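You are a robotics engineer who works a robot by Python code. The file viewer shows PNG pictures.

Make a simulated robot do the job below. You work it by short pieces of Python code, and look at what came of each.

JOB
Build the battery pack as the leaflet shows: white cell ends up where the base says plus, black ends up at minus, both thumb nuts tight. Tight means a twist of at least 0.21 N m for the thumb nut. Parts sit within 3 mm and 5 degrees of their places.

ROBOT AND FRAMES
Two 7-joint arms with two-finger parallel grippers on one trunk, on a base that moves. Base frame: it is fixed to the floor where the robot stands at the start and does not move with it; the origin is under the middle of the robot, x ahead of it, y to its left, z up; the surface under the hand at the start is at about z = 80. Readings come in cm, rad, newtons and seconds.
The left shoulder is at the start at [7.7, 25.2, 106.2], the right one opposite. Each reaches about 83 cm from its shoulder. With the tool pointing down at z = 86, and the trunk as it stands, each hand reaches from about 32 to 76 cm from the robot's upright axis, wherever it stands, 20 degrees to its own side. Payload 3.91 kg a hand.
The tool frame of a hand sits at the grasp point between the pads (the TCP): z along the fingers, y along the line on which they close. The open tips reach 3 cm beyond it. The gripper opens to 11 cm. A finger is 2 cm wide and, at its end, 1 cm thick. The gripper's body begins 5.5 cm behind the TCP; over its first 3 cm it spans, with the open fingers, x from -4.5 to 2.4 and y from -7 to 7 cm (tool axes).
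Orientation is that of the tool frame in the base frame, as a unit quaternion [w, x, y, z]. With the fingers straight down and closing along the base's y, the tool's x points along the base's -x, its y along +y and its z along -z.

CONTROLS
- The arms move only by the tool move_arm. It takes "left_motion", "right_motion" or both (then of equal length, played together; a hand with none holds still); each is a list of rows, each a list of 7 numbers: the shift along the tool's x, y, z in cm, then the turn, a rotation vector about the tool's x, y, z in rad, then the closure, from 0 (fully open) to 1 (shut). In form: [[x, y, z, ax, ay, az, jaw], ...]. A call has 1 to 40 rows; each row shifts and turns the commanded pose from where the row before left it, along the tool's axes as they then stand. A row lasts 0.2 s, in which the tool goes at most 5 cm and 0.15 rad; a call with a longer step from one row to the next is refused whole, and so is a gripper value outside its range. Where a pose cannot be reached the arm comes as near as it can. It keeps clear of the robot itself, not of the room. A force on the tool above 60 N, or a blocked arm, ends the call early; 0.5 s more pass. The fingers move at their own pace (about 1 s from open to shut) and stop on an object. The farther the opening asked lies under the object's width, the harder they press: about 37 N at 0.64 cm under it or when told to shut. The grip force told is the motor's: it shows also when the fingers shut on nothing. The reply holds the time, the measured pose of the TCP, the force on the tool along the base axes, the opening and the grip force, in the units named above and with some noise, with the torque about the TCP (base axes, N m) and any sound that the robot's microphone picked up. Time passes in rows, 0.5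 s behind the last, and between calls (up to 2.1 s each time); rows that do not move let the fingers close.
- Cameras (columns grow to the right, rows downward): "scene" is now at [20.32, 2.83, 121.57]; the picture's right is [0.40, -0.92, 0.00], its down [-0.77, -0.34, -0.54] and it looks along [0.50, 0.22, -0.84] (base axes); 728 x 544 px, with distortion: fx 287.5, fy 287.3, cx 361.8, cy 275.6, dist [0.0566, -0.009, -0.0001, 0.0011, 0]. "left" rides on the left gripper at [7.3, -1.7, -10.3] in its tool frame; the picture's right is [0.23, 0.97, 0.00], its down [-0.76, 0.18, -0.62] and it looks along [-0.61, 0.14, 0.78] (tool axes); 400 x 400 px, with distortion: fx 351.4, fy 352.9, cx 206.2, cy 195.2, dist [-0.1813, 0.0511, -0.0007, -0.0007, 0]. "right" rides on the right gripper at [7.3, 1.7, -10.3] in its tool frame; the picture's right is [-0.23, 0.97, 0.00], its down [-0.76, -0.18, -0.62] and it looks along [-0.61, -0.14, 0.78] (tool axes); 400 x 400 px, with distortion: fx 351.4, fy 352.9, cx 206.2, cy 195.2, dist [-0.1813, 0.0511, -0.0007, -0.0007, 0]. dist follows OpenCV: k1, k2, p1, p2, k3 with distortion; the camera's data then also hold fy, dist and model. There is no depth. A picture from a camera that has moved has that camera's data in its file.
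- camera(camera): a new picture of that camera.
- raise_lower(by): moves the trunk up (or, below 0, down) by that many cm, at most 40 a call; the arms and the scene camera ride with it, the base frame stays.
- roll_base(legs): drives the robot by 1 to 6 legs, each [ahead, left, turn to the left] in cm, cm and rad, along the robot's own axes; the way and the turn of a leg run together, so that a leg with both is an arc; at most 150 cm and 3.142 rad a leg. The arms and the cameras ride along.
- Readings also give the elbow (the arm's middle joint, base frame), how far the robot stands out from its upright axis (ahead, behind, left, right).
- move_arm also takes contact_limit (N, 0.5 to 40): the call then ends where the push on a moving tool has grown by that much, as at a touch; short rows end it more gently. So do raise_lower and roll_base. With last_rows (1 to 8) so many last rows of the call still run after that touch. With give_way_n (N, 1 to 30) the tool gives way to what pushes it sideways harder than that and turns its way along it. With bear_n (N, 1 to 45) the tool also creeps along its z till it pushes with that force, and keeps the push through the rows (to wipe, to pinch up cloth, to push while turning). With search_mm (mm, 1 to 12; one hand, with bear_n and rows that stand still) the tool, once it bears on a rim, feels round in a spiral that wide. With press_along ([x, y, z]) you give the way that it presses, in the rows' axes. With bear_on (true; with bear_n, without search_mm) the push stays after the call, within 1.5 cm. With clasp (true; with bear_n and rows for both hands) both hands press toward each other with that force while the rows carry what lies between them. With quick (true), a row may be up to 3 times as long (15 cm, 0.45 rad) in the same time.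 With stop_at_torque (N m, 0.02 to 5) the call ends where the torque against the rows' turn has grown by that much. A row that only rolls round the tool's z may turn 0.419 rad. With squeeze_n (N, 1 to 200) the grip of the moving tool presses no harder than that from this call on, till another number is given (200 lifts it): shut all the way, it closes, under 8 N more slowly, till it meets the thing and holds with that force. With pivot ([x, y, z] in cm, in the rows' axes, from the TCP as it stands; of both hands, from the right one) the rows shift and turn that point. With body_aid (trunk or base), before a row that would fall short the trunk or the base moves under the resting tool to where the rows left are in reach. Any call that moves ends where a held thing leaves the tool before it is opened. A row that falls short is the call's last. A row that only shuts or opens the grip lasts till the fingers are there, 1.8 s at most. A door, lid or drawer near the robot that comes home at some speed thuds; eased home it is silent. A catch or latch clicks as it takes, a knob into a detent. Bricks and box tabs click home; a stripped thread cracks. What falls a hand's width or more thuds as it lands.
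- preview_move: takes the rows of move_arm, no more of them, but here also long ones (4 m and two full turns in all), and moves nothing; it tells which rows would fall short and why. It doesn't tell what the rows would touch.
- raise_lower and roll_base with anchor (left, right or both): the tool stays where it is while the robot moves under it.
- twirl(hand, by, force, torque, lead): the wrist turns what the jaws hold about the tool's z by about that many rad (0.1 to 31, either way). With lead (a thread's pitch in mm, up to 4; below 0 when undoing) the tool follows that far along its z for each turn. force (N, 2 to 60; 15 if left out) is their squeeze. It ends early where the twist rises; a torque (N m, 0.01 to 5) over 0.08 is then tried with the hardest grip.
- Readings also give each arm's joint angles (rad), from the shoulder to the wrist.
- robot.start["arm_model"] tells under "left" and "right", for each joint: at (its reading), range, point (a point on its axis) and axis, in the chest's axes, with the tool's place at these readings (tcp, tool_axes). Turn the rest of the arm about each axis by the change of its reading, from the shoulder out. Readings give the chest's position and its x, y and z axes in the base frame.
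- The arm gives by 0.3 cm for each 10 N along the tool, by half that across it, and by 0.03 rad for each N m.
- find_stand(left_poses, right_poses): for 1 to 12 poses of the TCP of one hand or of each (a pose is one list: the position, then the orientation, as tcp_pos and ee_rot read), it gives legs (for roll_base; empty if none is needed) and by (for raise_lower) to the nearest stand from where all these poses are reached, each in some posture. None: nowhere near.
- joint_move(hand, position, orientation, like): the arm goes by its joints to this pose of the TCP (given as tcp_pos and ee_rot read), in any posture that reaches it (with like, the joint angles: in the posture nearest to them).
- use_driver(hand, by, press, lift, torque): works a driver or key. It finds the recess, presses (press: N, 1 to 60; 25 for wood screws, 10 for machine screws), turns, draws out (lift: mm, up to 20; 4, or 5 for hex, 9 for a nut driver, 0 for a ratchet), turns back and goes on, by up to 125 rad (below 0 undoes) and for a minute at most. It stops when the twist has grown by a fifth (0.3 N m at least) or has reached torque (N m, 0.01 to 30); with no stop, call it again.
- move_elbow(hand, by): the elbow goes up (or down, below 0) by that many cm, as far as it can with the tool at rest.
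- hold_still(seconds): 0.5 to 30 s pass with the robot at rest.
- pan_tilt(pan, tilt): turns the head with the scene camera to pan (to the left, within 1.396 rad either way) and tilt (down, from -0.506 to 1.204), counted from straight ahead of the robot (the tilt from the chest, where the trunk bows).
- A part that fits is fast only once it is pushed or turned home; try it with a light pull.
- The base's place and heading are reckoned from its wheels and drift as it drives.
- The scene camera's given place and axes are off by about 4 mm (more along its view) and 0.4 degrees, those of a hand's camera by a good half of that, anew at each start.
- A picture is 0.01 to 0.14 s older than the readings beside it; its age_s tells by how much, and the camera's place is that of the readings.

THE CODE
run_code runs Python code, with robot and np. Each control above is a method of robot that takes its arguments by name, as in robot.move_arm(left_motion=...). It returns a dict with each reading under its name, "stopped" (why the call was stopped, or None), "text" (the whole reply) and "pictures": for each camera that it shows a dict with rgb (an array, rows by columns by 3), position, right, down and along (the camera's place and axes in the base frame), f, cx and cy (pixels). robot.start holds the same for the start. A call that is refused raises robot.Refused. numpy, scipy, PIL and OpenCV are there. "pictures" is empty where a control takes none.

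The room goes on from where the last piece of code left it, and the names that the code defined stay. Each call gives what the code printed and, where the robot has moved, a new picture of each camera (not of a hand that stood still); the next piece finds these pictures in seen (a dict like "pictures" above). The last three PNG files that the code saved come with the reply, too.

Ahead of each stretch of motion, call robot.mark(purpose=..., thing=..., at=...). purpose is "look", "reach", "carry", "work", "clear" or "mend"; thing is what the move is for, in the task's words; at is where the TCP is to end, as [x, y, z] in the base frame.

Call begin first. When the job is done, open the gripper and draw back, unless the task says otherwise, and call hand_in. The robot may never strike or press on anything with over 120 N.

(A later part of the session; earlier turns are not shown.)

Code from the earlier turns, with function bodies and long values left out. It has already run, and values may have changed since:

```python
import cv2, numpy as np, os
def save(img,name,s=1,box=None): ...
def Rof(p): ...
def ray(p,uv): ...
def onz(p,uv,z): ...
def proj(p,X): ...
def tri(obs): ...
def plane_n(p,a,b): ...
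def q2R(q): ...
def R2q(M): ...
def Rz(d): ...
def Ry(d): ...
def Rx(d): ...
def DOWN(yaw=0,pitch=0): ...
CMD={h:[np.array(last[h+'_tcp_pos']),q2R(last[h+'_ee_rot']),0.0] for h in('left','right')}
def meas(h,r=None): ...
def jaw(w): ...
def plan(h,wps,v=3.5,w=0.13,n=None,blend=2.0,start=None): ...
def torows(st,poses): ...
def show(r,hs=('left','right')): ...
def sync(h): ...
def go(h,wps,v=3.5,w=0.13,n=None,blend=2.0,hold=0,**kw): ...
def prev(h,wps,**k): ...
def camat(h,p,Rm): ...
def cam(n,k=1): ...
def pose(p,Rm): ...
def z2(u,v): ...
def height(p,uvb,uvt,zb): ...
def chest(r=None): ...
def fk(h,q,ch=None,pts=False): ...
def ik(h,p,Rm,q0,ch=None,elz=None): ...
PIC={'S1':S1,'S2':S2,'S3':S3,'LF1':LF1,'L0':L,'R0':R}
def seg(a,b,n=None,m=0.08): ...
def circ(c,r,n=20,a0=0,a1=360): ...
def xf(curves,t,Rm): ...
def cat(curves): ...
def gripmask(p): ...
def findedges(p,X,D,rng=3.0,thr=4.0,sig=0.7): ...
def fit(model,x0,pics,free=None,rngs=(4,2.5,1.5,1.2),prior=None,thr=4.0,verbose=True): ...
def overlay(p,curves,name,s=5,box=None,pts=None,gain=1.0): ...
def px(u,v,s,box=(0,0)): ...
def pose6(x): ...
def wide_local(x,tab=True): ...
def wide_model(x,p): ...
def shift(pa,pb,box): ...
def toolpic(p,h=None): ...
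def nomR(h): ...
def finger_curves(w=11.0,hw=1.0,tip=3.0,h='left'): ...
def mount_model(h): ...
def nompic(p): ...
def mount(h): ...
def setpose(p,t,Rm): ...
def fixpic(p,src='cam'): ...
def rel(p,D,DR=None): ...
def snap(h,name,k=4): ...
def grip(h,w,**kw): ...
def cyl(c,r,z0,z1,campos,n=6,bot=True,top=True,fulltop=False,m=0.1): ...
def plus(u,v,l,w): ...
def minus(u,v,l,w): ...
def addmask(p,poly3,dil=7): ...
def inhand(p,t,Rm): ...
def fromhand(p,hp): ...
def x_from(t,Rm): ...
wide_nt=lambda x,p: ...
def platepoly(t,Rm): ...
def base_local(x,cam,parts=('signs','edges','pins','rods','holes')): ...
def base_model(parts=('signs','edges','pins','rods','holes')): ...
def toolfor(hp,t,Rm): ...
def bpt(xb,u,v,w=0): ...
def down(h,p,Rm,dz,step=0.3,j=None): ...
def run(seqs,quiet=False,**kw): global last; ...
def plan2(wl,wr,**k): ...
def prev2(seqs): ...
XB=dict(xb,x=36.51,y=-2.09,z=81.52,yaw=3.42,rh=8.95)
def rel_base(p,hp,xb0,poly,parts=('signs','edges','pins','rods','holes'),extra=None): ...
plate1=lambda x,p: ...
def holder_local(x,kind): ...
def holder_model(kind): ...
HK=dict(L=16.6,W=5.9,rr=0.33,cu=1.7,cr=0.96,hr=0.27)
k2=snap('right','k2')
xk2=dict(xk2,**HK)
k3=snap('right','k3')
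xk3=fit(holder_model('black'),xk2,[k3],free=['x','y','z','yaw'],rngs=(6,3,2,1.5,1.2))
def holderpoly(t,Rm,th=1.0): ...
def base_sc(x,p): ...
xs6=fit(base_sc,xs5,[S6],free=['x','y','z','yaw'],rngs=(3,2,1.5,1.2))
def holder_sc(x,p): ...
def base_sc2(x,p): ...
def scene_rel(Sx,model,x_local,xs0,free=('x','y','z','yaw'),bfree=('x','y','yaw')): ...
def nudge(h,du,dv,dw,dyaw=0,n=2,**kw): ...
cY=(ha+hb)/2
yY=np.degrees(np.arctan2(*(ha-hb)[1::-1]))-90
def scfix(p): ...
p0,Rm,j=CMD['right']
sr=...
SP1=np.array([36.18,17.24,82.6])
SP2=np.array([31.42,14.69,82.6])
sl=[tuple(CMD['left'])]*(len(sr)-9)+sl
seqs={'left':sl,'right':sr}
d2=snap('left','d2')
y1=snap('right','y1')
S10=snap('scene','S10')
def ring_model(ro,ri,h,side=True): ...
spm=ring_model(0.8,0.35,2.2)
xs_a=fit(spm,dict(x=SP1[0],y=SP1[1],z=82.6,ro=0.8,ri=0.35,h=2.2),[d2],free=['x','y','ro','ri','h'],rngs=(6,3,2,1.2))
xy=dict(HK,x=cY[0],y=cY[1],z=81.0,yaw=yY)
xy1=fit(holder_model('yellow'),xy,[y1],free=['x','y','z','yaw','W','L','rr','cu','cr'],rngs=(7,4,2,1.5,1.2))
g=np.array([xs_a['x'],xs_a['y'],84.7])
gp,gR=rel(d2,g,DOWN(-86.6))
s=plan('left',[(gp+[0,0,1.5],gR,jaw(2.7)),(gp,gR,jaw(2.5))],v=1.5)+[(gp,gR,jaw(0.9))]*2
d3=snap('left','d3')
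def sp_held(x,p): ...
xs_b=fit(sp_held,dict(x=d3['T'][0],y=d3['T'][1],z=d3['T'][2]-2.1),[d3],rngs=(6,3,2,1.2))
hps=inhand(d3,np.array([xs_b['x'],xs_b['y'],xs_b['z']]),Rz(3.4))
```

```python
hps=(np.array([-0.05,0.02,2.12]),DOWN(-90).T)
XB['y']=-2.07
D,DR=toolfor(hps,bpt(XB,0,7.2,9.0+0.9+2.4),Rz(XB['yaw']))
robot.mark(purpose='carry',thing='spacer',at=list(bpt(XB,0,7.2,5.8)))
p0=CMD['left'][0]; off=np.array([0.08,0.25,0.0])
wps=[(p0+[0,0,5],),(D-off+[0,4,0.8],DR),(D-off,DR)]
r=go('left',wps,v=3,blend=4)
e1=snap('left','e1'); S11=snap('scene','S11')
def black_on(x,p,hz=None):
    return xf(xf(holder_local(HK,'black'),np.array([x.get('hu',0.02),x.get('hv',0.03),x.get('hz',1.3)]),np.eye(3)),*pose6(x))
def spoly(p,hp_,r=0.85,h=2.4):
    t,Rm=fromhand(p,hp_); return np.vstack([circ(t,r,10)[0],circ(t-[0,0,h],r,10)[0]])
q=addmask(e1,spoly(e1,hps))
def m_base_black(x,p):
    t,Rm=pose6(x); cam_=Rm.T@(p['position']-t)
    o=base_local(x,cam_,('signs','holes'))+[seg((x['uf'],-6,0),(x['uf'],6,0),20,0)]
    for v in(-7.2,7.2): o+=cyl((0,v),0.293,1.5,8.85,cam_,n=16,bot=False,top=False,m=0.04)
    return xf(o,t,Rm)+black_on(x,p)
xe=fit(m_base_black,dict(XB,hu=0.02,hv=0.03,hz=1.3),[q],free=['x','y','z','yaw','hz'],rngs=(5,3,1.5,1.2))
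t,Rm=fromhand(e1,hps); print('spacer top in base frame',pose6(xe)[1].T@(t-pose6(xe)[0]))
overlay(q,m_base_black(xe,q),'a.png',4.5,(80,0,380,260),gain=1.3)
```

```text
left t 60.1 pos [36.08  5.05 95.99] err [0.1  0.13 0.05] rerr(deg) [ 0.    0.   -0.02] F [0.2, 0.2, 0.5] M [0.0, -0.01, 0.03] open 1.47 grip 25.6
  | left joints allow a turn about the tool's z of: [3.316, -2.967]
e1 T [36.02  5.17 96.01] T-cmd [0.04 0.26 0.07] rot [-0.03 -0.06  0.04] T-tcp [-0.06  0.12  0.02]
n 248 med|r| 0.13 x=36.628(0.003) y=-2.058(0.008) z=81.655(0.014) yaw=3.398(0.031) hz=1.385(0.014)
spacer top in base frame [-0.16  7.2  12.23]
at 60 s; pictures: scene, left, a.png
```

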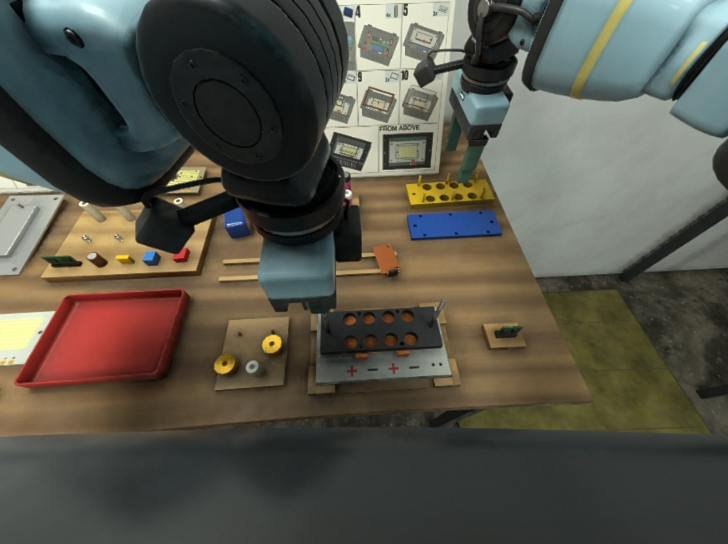

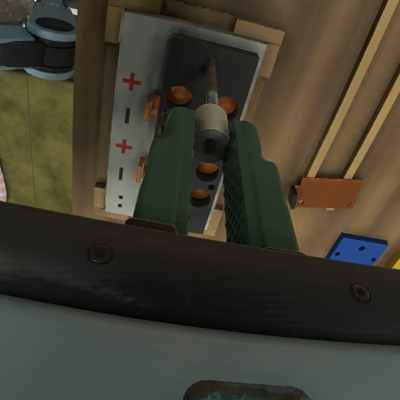

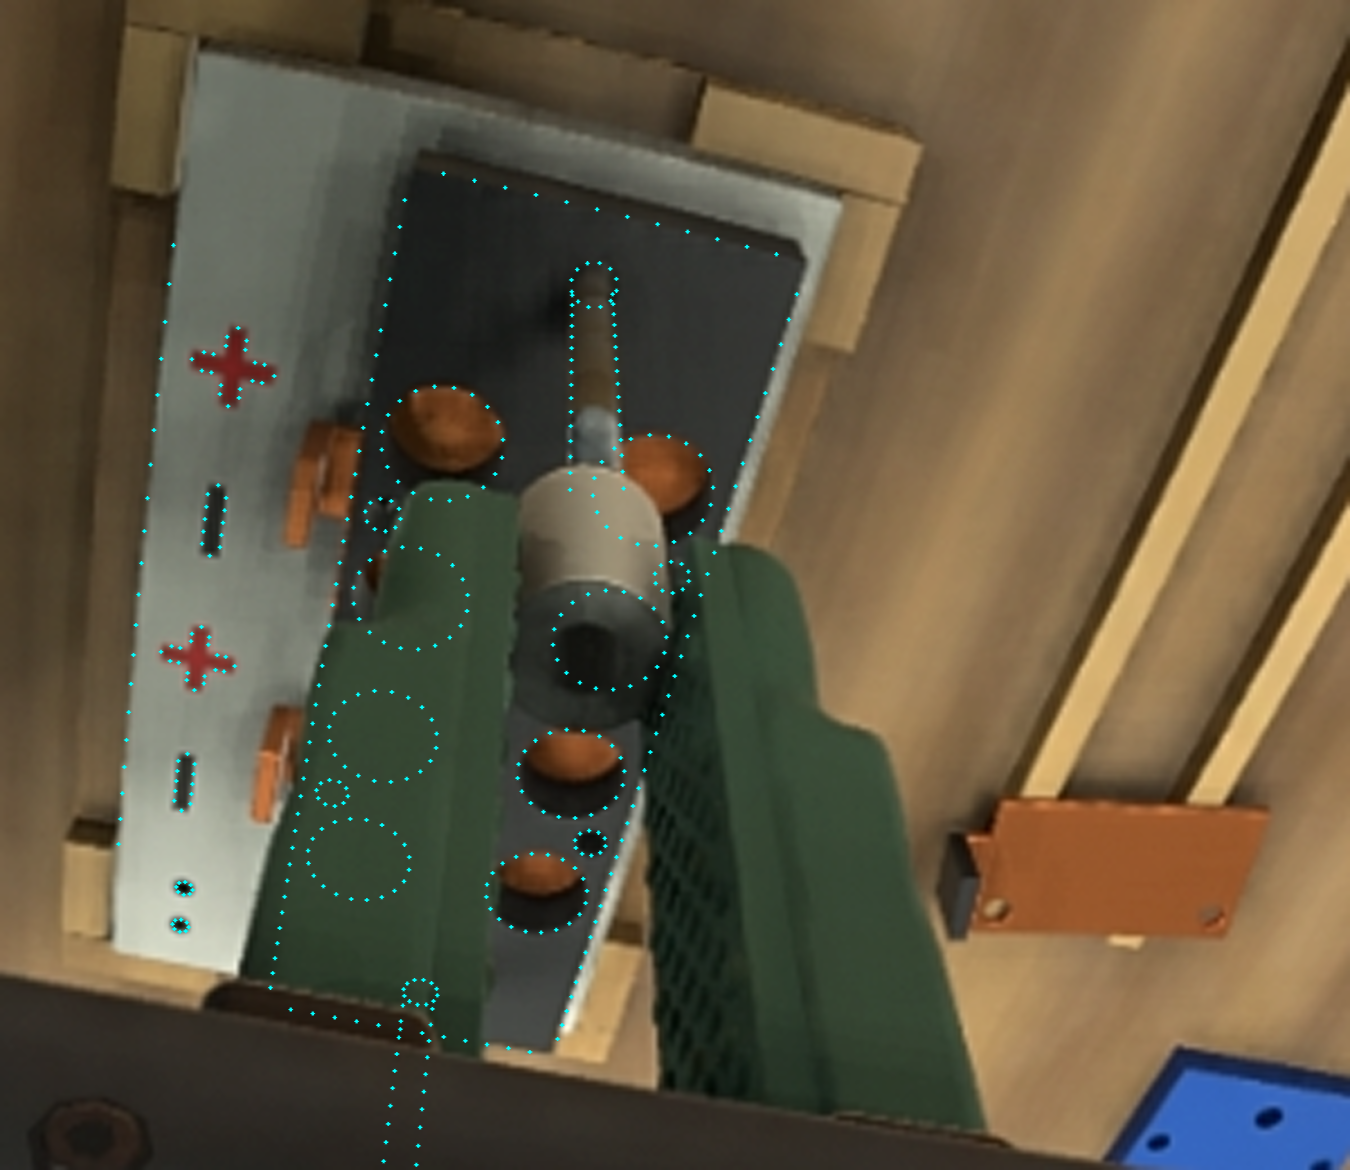

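```python
def m_th(x,p):
    t,Rm=pose6(x); cam_=Rm.T@(p['position']-t); o=[]
    for s in(-1,1):
        for v in(4.2,1.4,-1.4):
            c=np.array([s*1.7,v,0]); a=np.degrees(np.arctan2(*(cam_-c)[1::-1])); o.append(circ(c-[0,0,x['th']],0.955,9,a+140,a+220))
    return xf(o,t,Rm)
fit(m_th,dict(xk3,th=1.0),[k3],free=['th'],rngs=(5,3,1.5))
fit(m_th,dict(xk2,th=1.0),[k2],free=['th'],rngs=(5,3,1.5))
fit(m_th,dict(xy1,th=1.0),[y1],free=['th'],rngs=(5,3,1.5))
save(e1['rgb'],'a.png',14,(280,165,370,220))
c4=PIC['c4']; save(c4['rgb'],'b.png',10,(290,120,390,210))
save(PIC['k4']['rgb'],'c.png',10,(60,10,160,150))
```

```text
n 54 med|r| 0.07 th=1.174(0.005)
n 54 med|r| 0.05 th=1.169(0.007)
n 53 med|r| 0.10 th=1.169(0.010)
at 60 s; pictures: a.png, b.png, c.png
```

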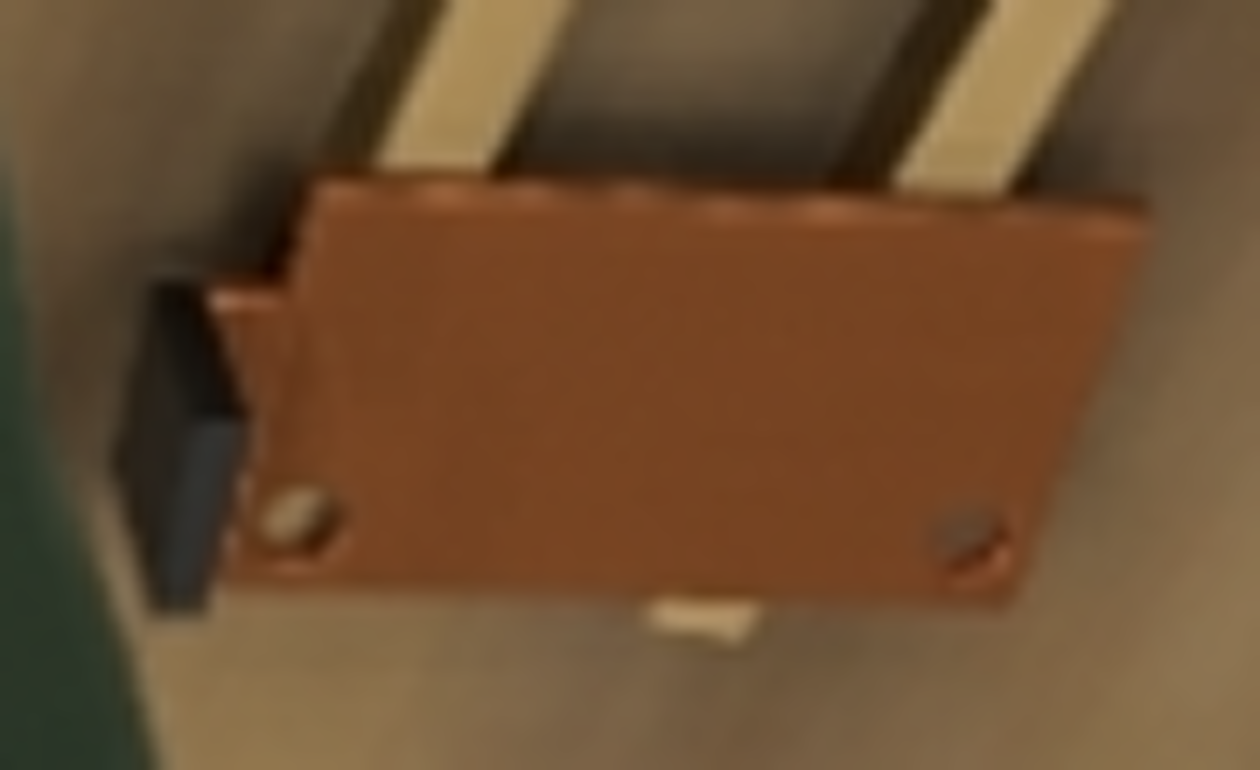

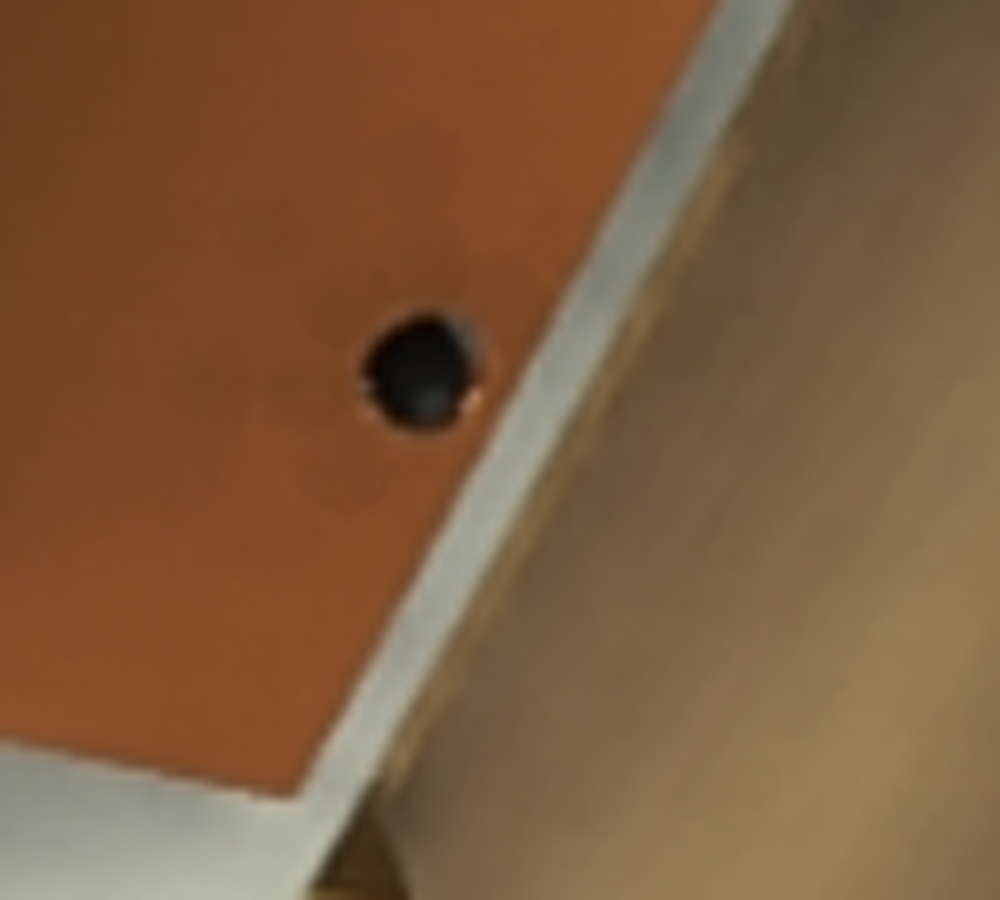

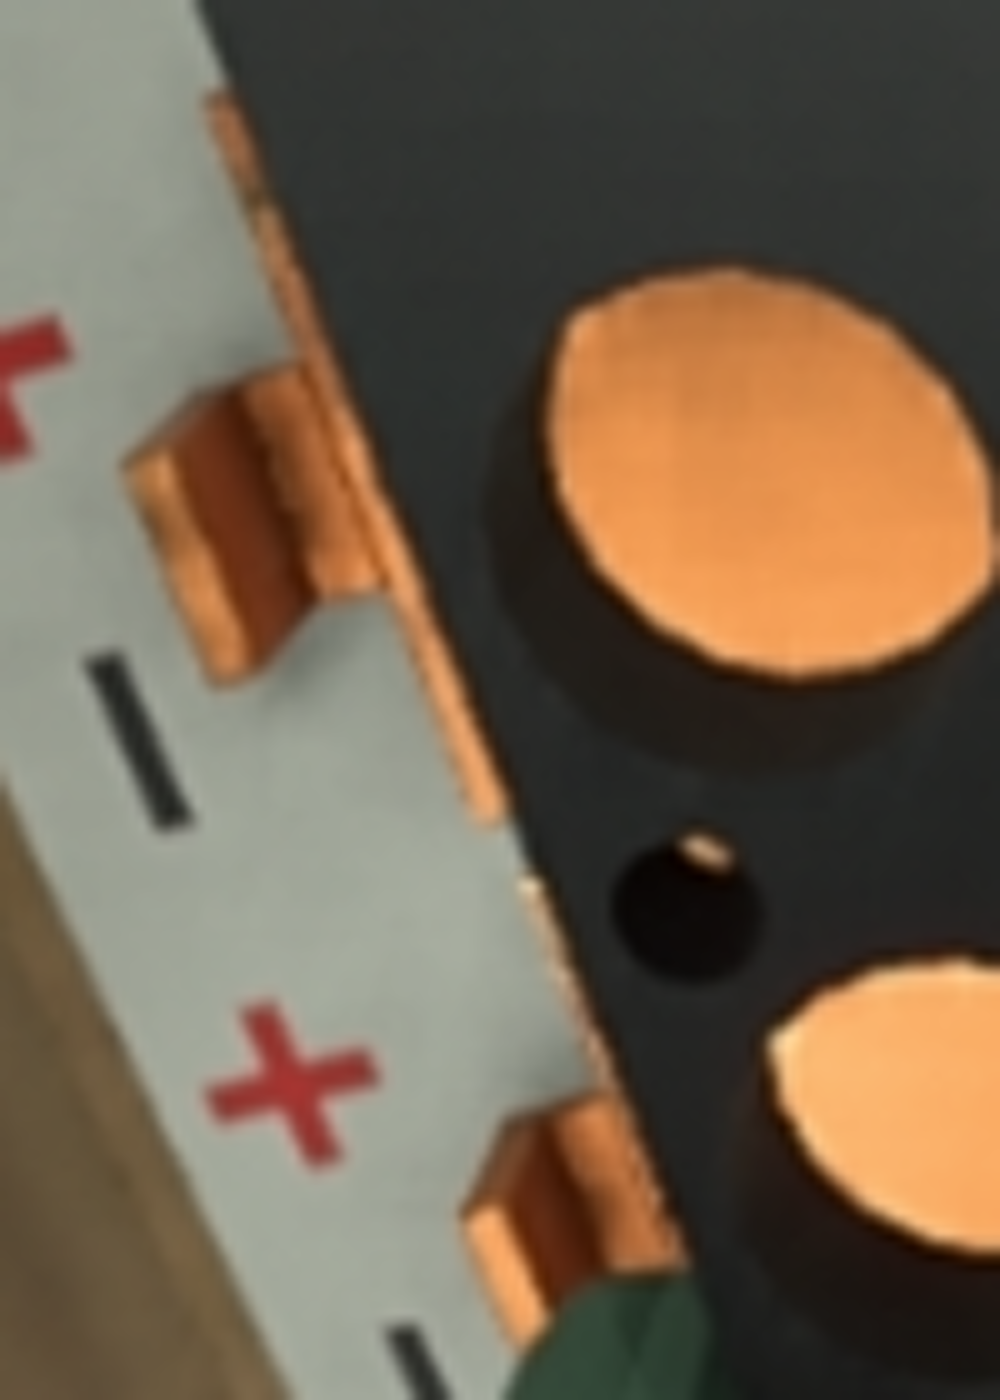

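```python
XB.update(hu=0.02,hv=0.03,hz=1.4)
def holderpoly(t,Rm,th=1.2): return np.array([(s*2.95,v*8.3,w) for w in(0,-th) for s,v in((1,1),(1,-1),(-1,-1),(-1,1))])@Rm.T+t
def stepdown(h,du,dv,dz,first=0.3,step=0.5,fine=0.0,dyaw=0,**kw):
    p0,Rm,j=CMD[h]; p1=p0+Rz(XB['yaw'])@[du,dv,-first]; Rm=Rz(dyaw)@Rm
    seq=[(p1,Rm,j)]
    if dz-first-fine>1e-3: seq+=down(h,p1,Rm,dz-first-fine,step)
    if fine: seq+=down(h,p1-[0,0,dz-first-fine],Rm,fine,0.2)
    return run({h:seq},**kw)
def sp_check(name,hps):
    p=snap('left',name); q=addmask(p,spoly(p,hps))
    xe=fit(m_base_black,XB,[q],free=['x','y','z','yaw'],rngs=(5,3,1.5,1.2))
    t,Rm=fromhand(p,hps); loc=pose6(xe)[1].T@(t-pose6(xe)[0]); print('spacer top in base frame',loc)
    overlay(q,m_base_black(xe,q)+sp_held(dict(x=t[0],y=t[1],z=t[2]),p),'a.png',4.5,(80,0,380,260),gain=1.3)
    return loc
r=stepdown('left',0.16,0.0,2.3,first=0.4,step=0.4,contact_limit=4)
loc=sp_check('e2',hps)
```

```text
left t 61.7 pos [36.06  5.1  93.61] err [-0.08  0.17 -0.03] rerr(deg) [-0.08 -0.08 -0.02] F [0.1, 0.2, -0.8] M [0.03, 0.01, 0.01] open 1.47 grip 24.7
  | left joints allow a turn about the tool's z of: [3.142, -2.793]
e2 T [36.11  5.09 93.69] T-cmd [-0.02  0.17  0.05] rot [-0.07 -0.04 -0.03] T-tcp [ 0.05 -0.01  0.08]
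n 223 med|r| 0.17 x=36.573(0.003) y=-2.175(0.007) z=81.626(0.011) yaw=3.389(0.036)
spacer top in base frame [-0.01  7.23  9.94]
at 62 s; pictures: scene, left, a.png
```

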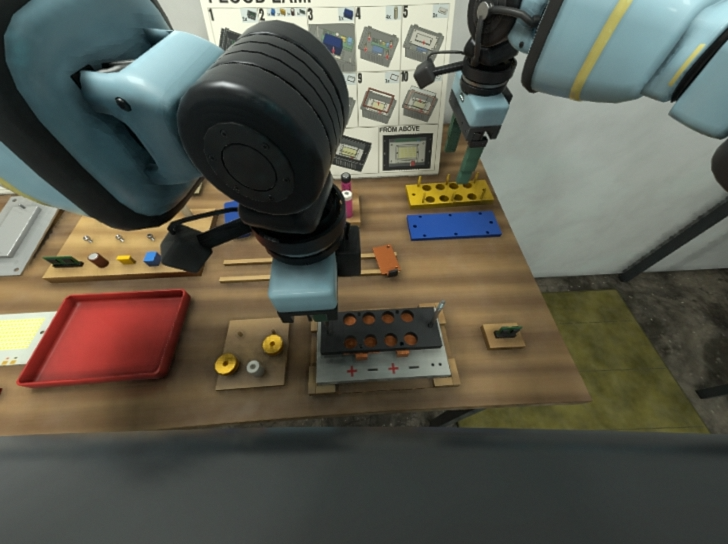

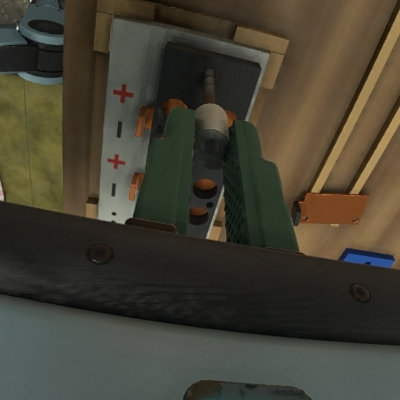

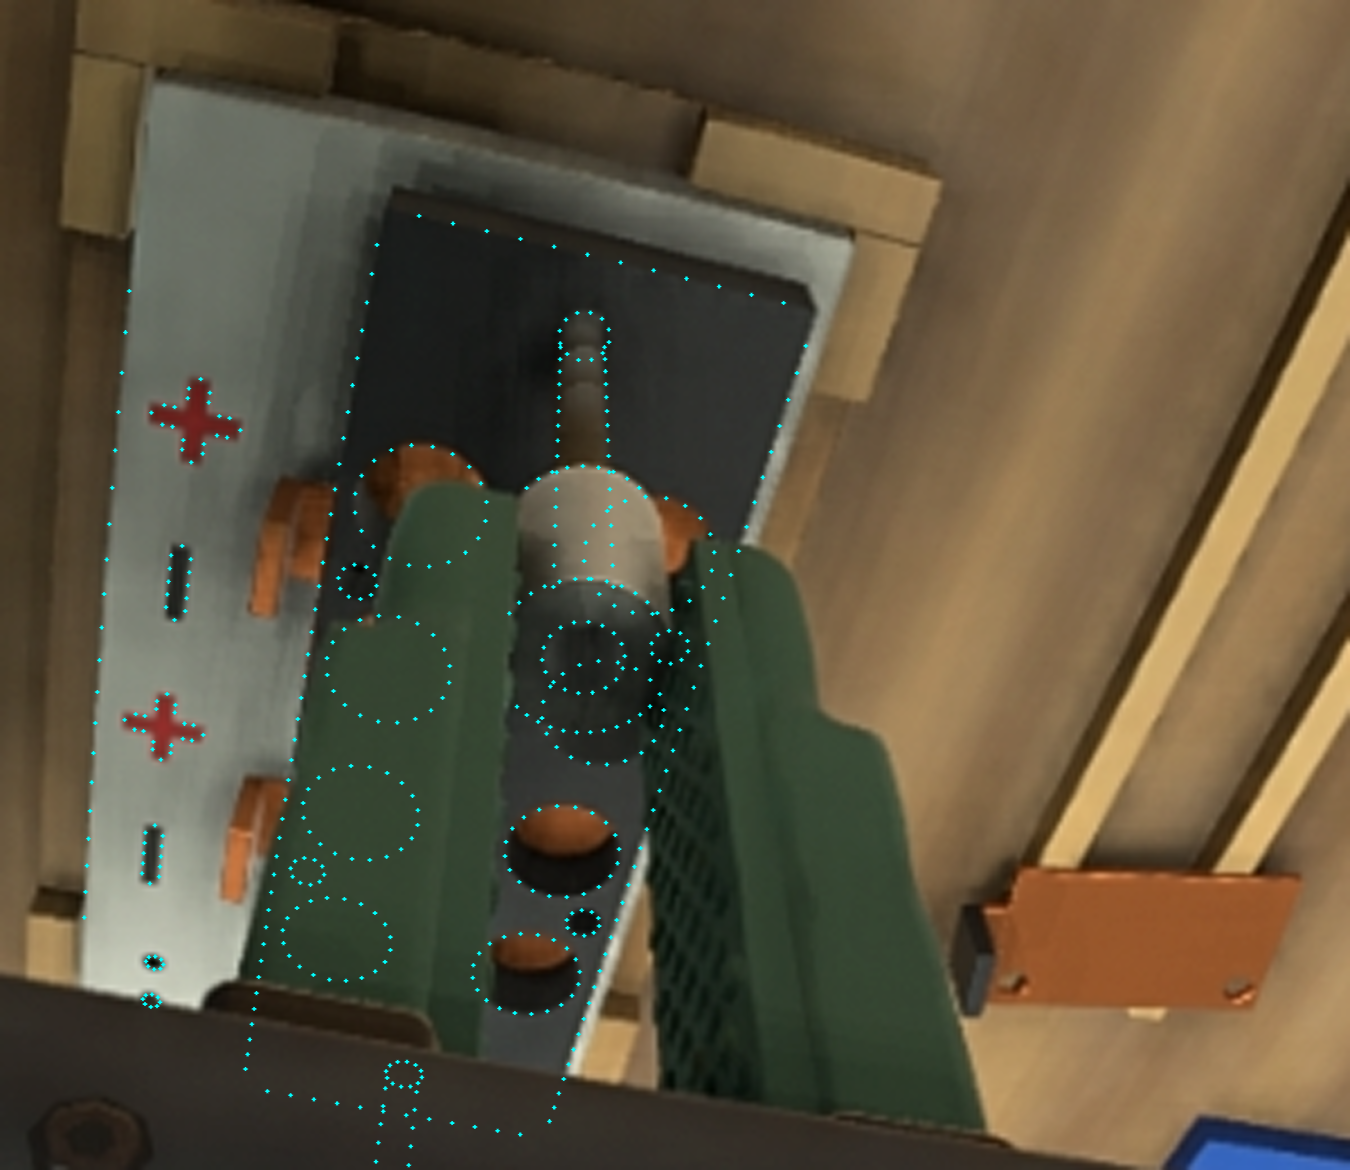

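```python
r=stepdown('left',0.0,-0.03,6.4,first=0.3,step=0.5,fine=0.8,contact_limit=5)
loc=sp_check('e3',hps)
```

```text
left t 65.1 pos [36.19  5.06 87.33] err [0.05 0.16 0.09] rerr(deg) [-0.08 -0.08 -0.02] F [0.7, 0.6, 4.7] M [0.01, 0.03, -0.02] open 1.47 grip 25.1
  | left joints allow a turn about the tool's z of: [3.142, -2.793]
e3 T [36.15  5.12 87.3 ] T-cmd [0.01 0.22 0.06] rot [-0.04 -0.13  0.02] T-tcp [-0.04  0.06 -0.03]
n 100 med|r| 0.26 x=36.604(0.006) y=-2.044(0.012) z=81.473(0.018) yaw=3.636(0.074)
spacer top in base frame [0.02 7.13 3.71]
at 65 s; pictures: scene, left, a.png
```

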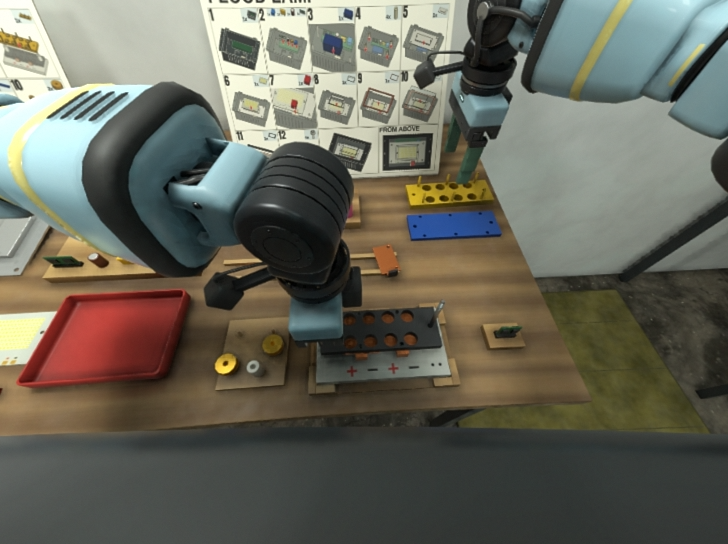

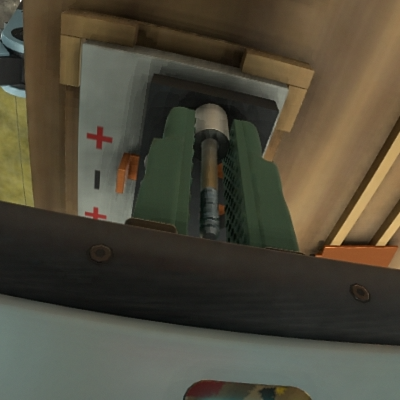

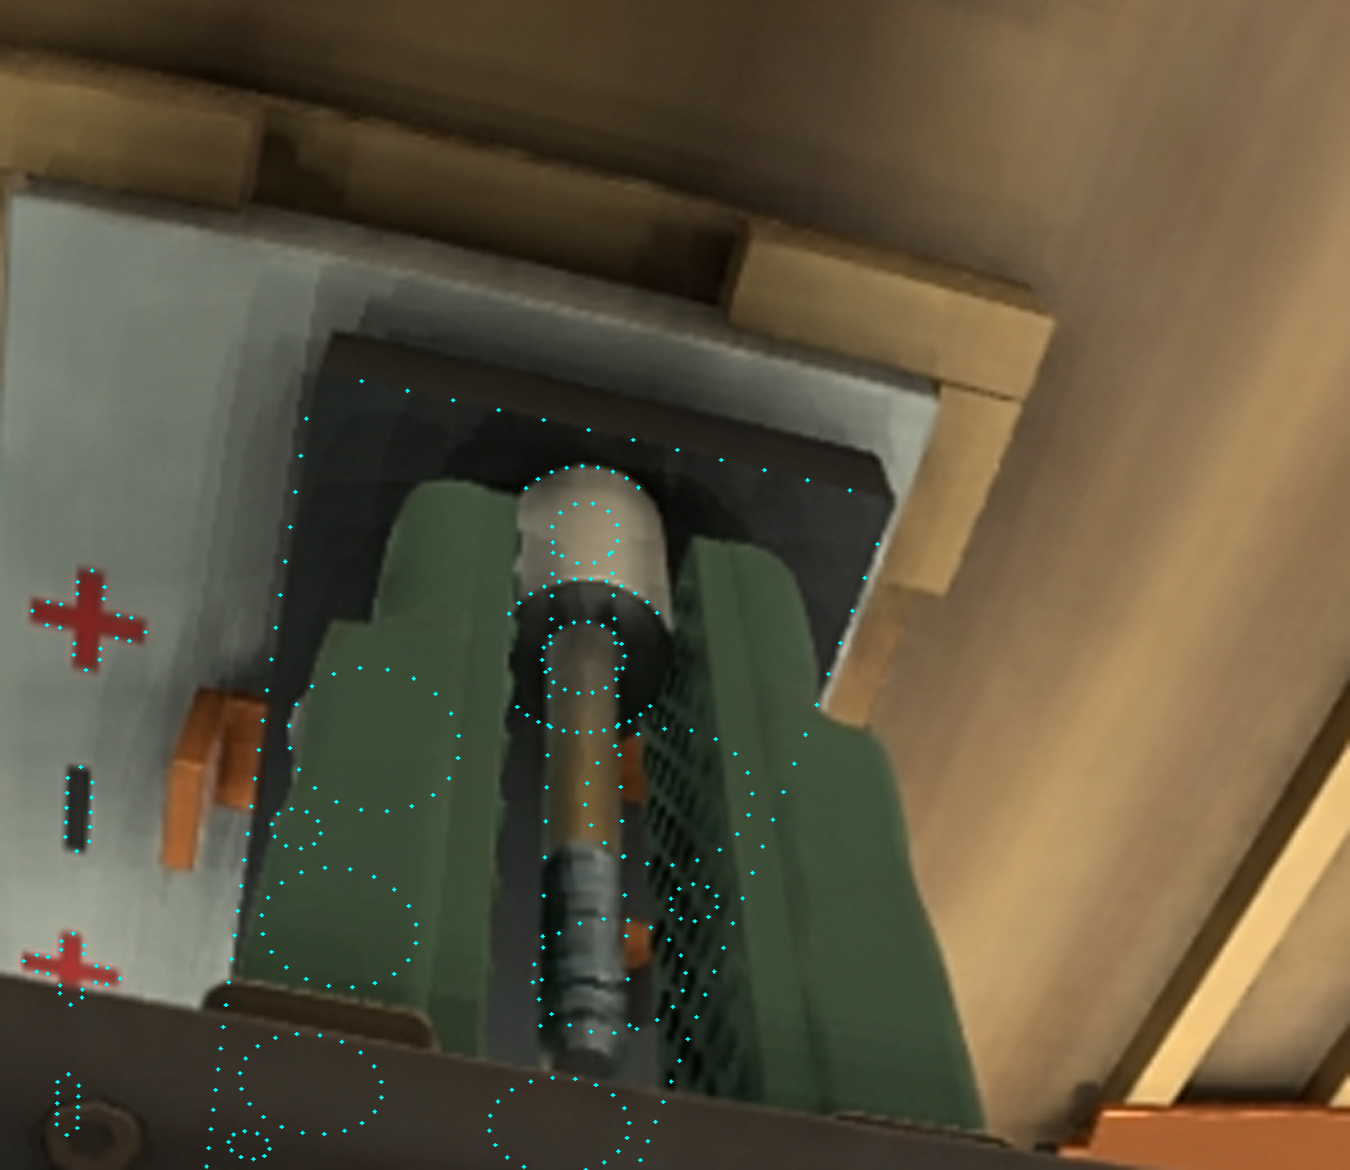

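```python
robot.mark(purpose='reach',thing='second spacer',at=[31.45,14.7,84.8])
p0,Rm,j=CMD['left']
s=[(p0+[0,0,0.1],Rm,jaw(3.0))]*2+plan('left',[(p0+[-0.2,4,1.5],None,jaw(3.2)),(SP2+[0.05,-0.2,5.5],None,jaw(3.6))],start=(p0+[0,0,0.1],Rm,jaw(3.0)),v=2.5,blend=2)
r=run({'left':s})
d4=snap('left','d4')
spm=ring_model(0.802,0.373,2.4)
xs_a=fit(spm,dict(x=SP2[0]+.1,y=SP2[1],z=82.65),[d4],free=['x','y','z'],rngs=(6,3,2,1.2))
overlay(d4,spm(xs_a,d4),'a.png')
```

```text
left t 68.0 pos [31.52 14.71 88.24] err [0.05 0.22 0.14] rerr(deg) [-0.08 -0.08 -0.02] F [-0.5, 0.4, 0.2] M [0.02, 0.04, 0.01] open 3.5 grip 0.0
  | left joints allow a turn about the tool's z of: [3.142, -2.793]
d4 T [31.52 14.67 88.23] T-cmd [0.05 0.18 0.13] rot [-0.07 -0.04  0.01] T-tcp [-0.   -0.04 -0.01]
n 59 med|r| 0.11 x=31.539(0.008) y=14.708(0.023) z=82.663(0.052)
at 68 s; pictures: scene, left, a.png
```

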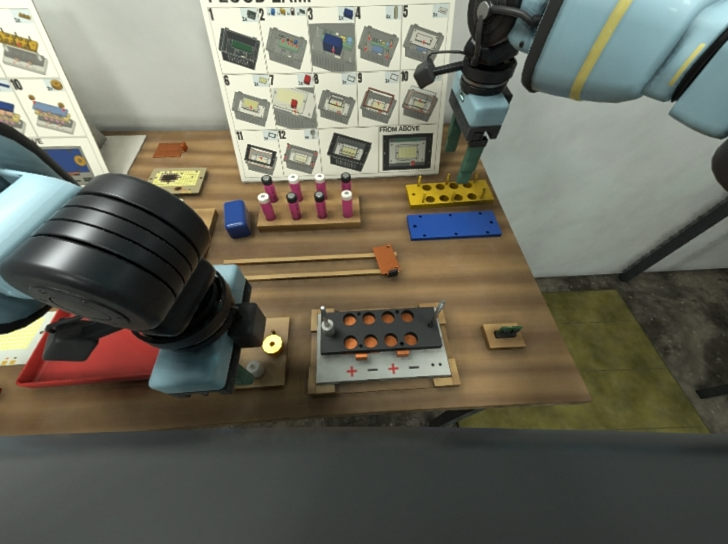

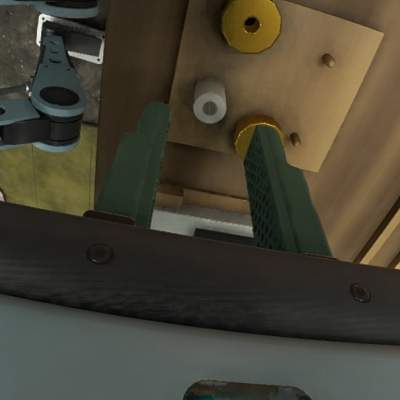

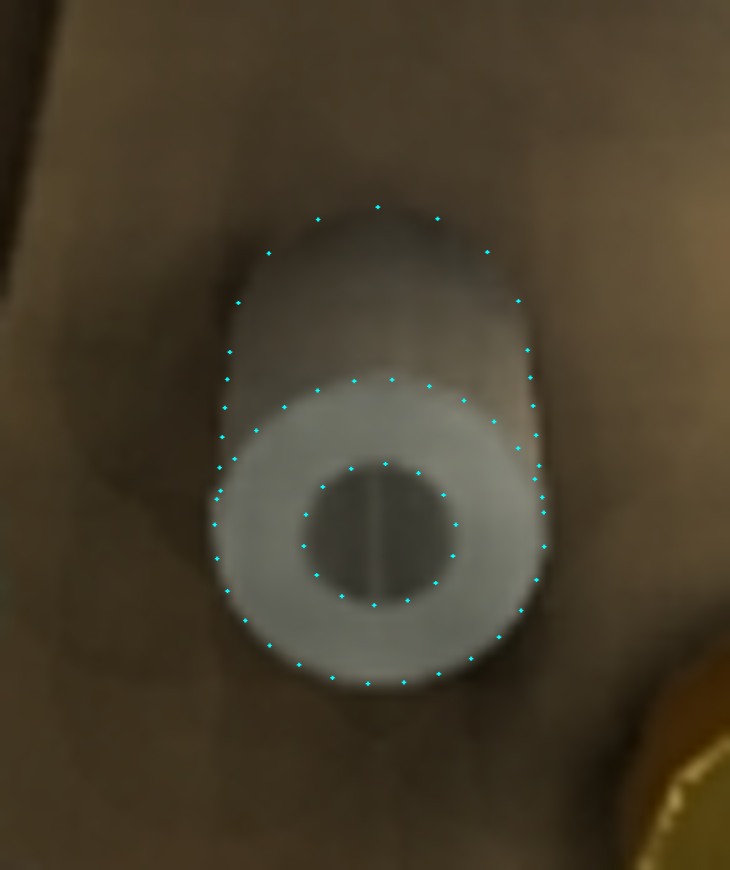

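```python
g=np.array([xs_a['x'],xs_a['y'],xs_a['z']+2.15]); gp,gR=rel(d4,g,DOWN(-86.6))
s=plan('left',[(gp+[0,0,1.5],gR,jaw(2.4)),(gp,gR,jaw(2.3))],v=1.5)+[(gp,gR,jaw(0.9))]*2
r=run({'left':s})
d5=snap('left','d5')
xs_b=fit(sp_held,dict(x=d5['T'][0],y=d5['T'][1],z=d5['T'][2]-2.1),[d5],rngs=(6,3,2,1.2))
h_=inhand(d5,np.array([xs_b['x'],xs_b['y'],xs_b['z']]),Rz(3.4))[0]; print(h_)
assert abs(r['left_opening']-1.5)<0.15 and abs(h_[0])<0.3
hps=(h_+[-0.04,0,0.07],DOWN(-90).T)
D,DR=toolfor(hps,bpt(XB,0,-7.2,9.0+0.9+2.4),Rz(XB['yaw']))
robot.mark(purpose='carry',thing='second spacer',at=list(bpt(XB,0,-7.2,5.9)))
p0=CMD['left'][0]; off=np.array([-0.08,0.22,0.0])
wps=[(p0+[0,0,5],),((32.5,6,97.5),),(D-off+[-0.7,3,1],DR),(D-off,DR)]
r=go('left',wps,v=3.2,blend=4)
loc=sp_check('e4',hps)
```

```text
left t 70.1 pos [31.64 14.69 84.81] err [0.15 0.17 0.13] rerr(deg) [0.01 0.04 0.01] F [0.0, -0.3, 0.9] M [0.0, -0.02, 0.02] open 1.47 grip 26.7
  | left joints allow a turn about the tool's z of: [3.142, -2.793]
d5 T [31.59 14.83 84.54] T-cmd [ 0.1   0.31 -0.14] rot [-0.09 -0.03 -0.03] T-tcp [-0.05  0.14 -0.27]
n 37 med|r| 0.15 x=31.633(0.013) y=14.752(0.033) z=82.446(0.058)
[-0.08  0.04  2.1 ]
left t 73.1 pos [37.07 -9.38 95.97] err [ 0.09 -0.02 -0.02] rerr(deg) [ 0.08  0.08 -0.02] F [0.6, -0.8, 0.0] M [0.01, 0.04, 0.0] open 1.47 grip 26.8
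  | left joints allow a turn about the tool's z of: [3.142, -2.793]
e4 T [37.26 -9.32 95.93] T-cmd [ 0.28  0.04 -0.05] rot [-0.05  0.09  0.03] T-tcp [ 0.19  0.06 -0.04]
n 127 med|r| 0.17 x=36.683(0.009) y=-2.110(0.009) z=81.522(0.027) yaw=3.450(0.080)
spacer top in base frame [ 0.17 -7.35 12.25]
at 73 s; pictures: scene, left, a.png
```

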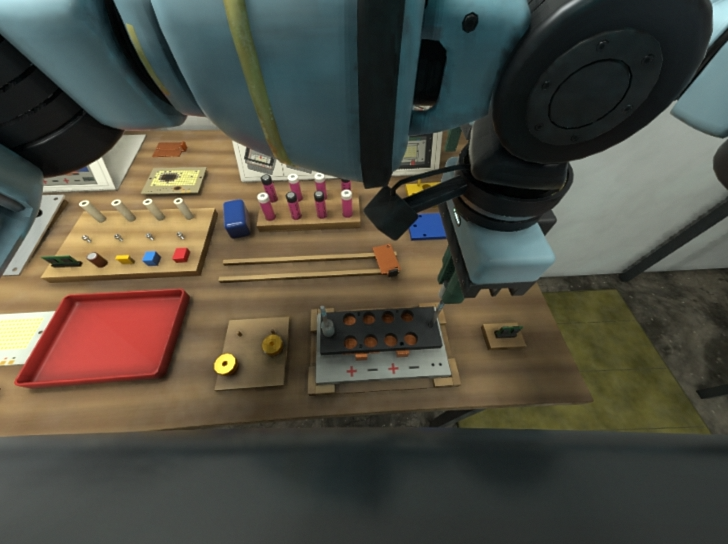

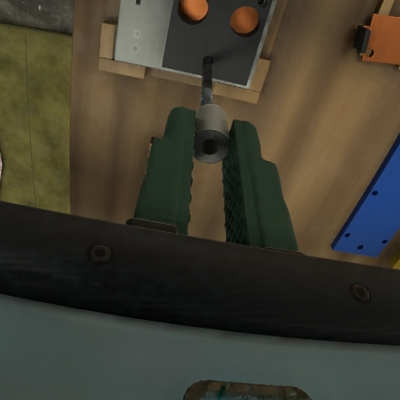

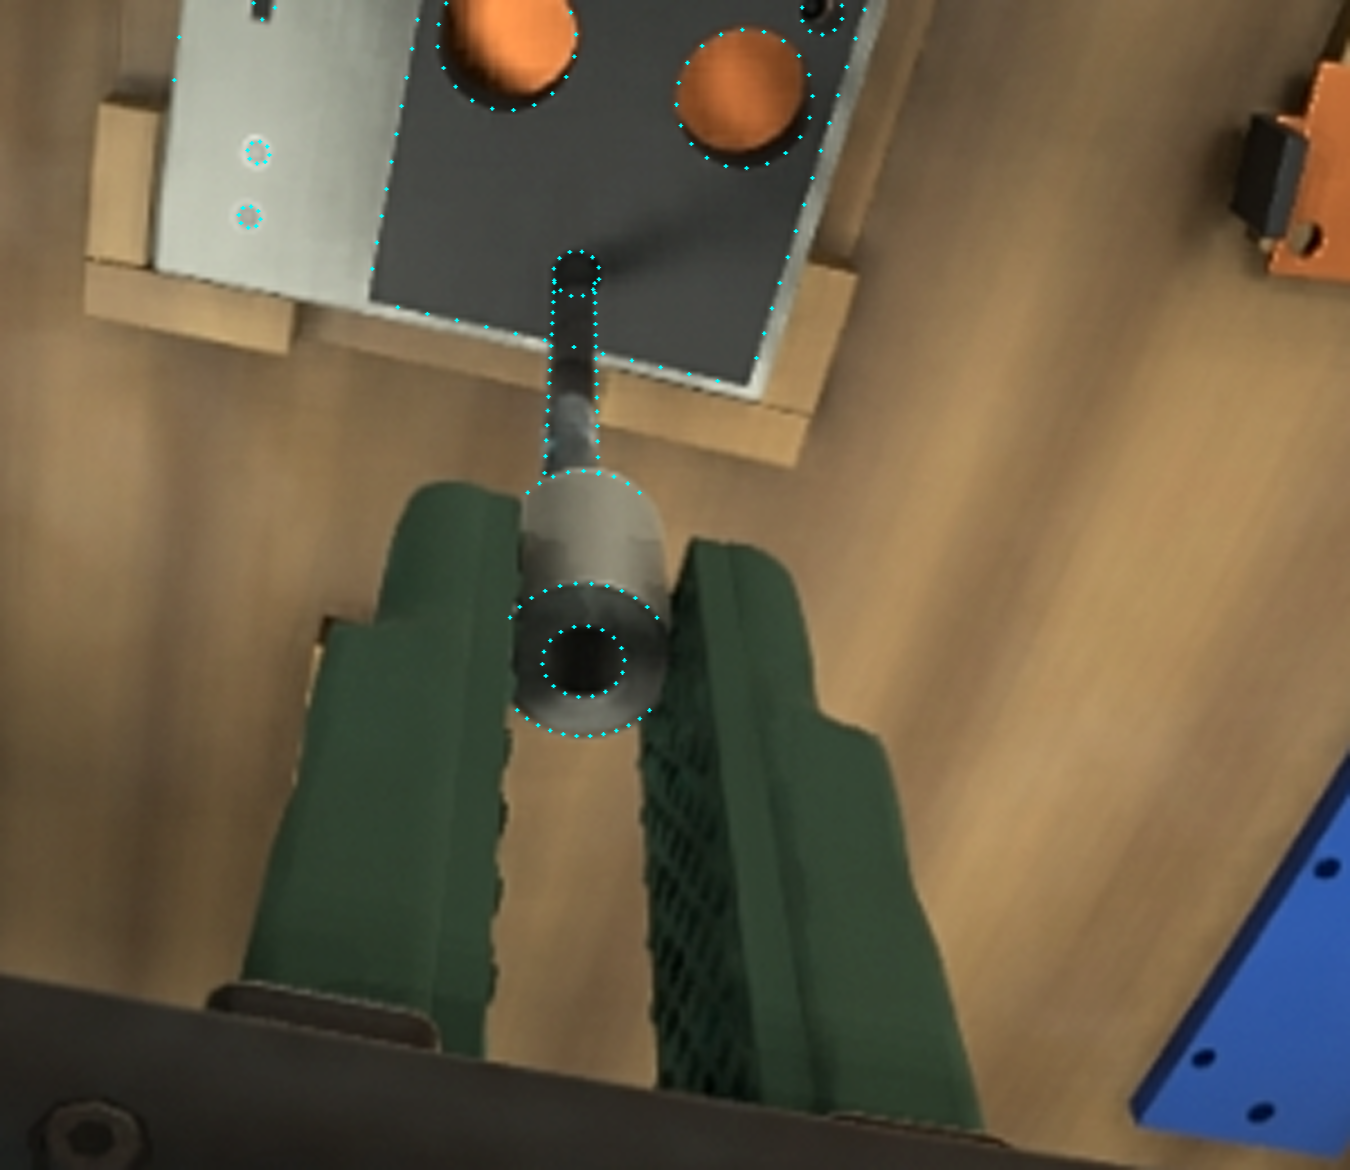

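```python
r=stepdown('left',-0.17,0.15,2.3,first=0.35,step=0.4,contact_limit=4)
loc=sp_check('e5',hps)
if not r['stopped'] and np.hypot(loc[0],loc[1]+7.2)<0.2:
    r=stepdown('left',-loc[0],-7.2-loc[1],loc[2]-3.6,first=0.3,step=0.5,fine=0.8,contact_limit=5)
    loc=sp_check('e6',hps)
```

```text
left t 74.6 pos [36.82 -9.21 94.83] err [0.02 0.01 1.14] rerr(deg) [ 0.08  0.08 -0.02] F [-0.5, 0.4, 1.3] M [0.01, 0.02, -0.01] open 1.47 grip 26.4
STOPPED: stopped in row 5 (left hand): the force on the tool changed by as much as was asked; the commanded pose now lies on the row's line, as far along as the tool got
  | left joints allow a turn about the tool's z of: [3.142, -2.793] / stopped in row 5 (left hand): the force on the tool changed by as much as was asked; the commanded pose now lies on the row's line, as far along as the tool got
e5 T [36.97 -9.05 94.83] T-cmd [ 0.18  0.17 -0.02] rot [0.   0.05 0.01] T-tcp [ 0.15  0.16 -0.  ]
n 135 med|r| 0.19 x=36.682(0.008) y=-2.017(0.007) z=81.542(0.023) yaw=3.308(0.075)
spacer top in base frame [-0.08 -7.16 11.12]
at 75 s; pictures: scene, left, a.png
```

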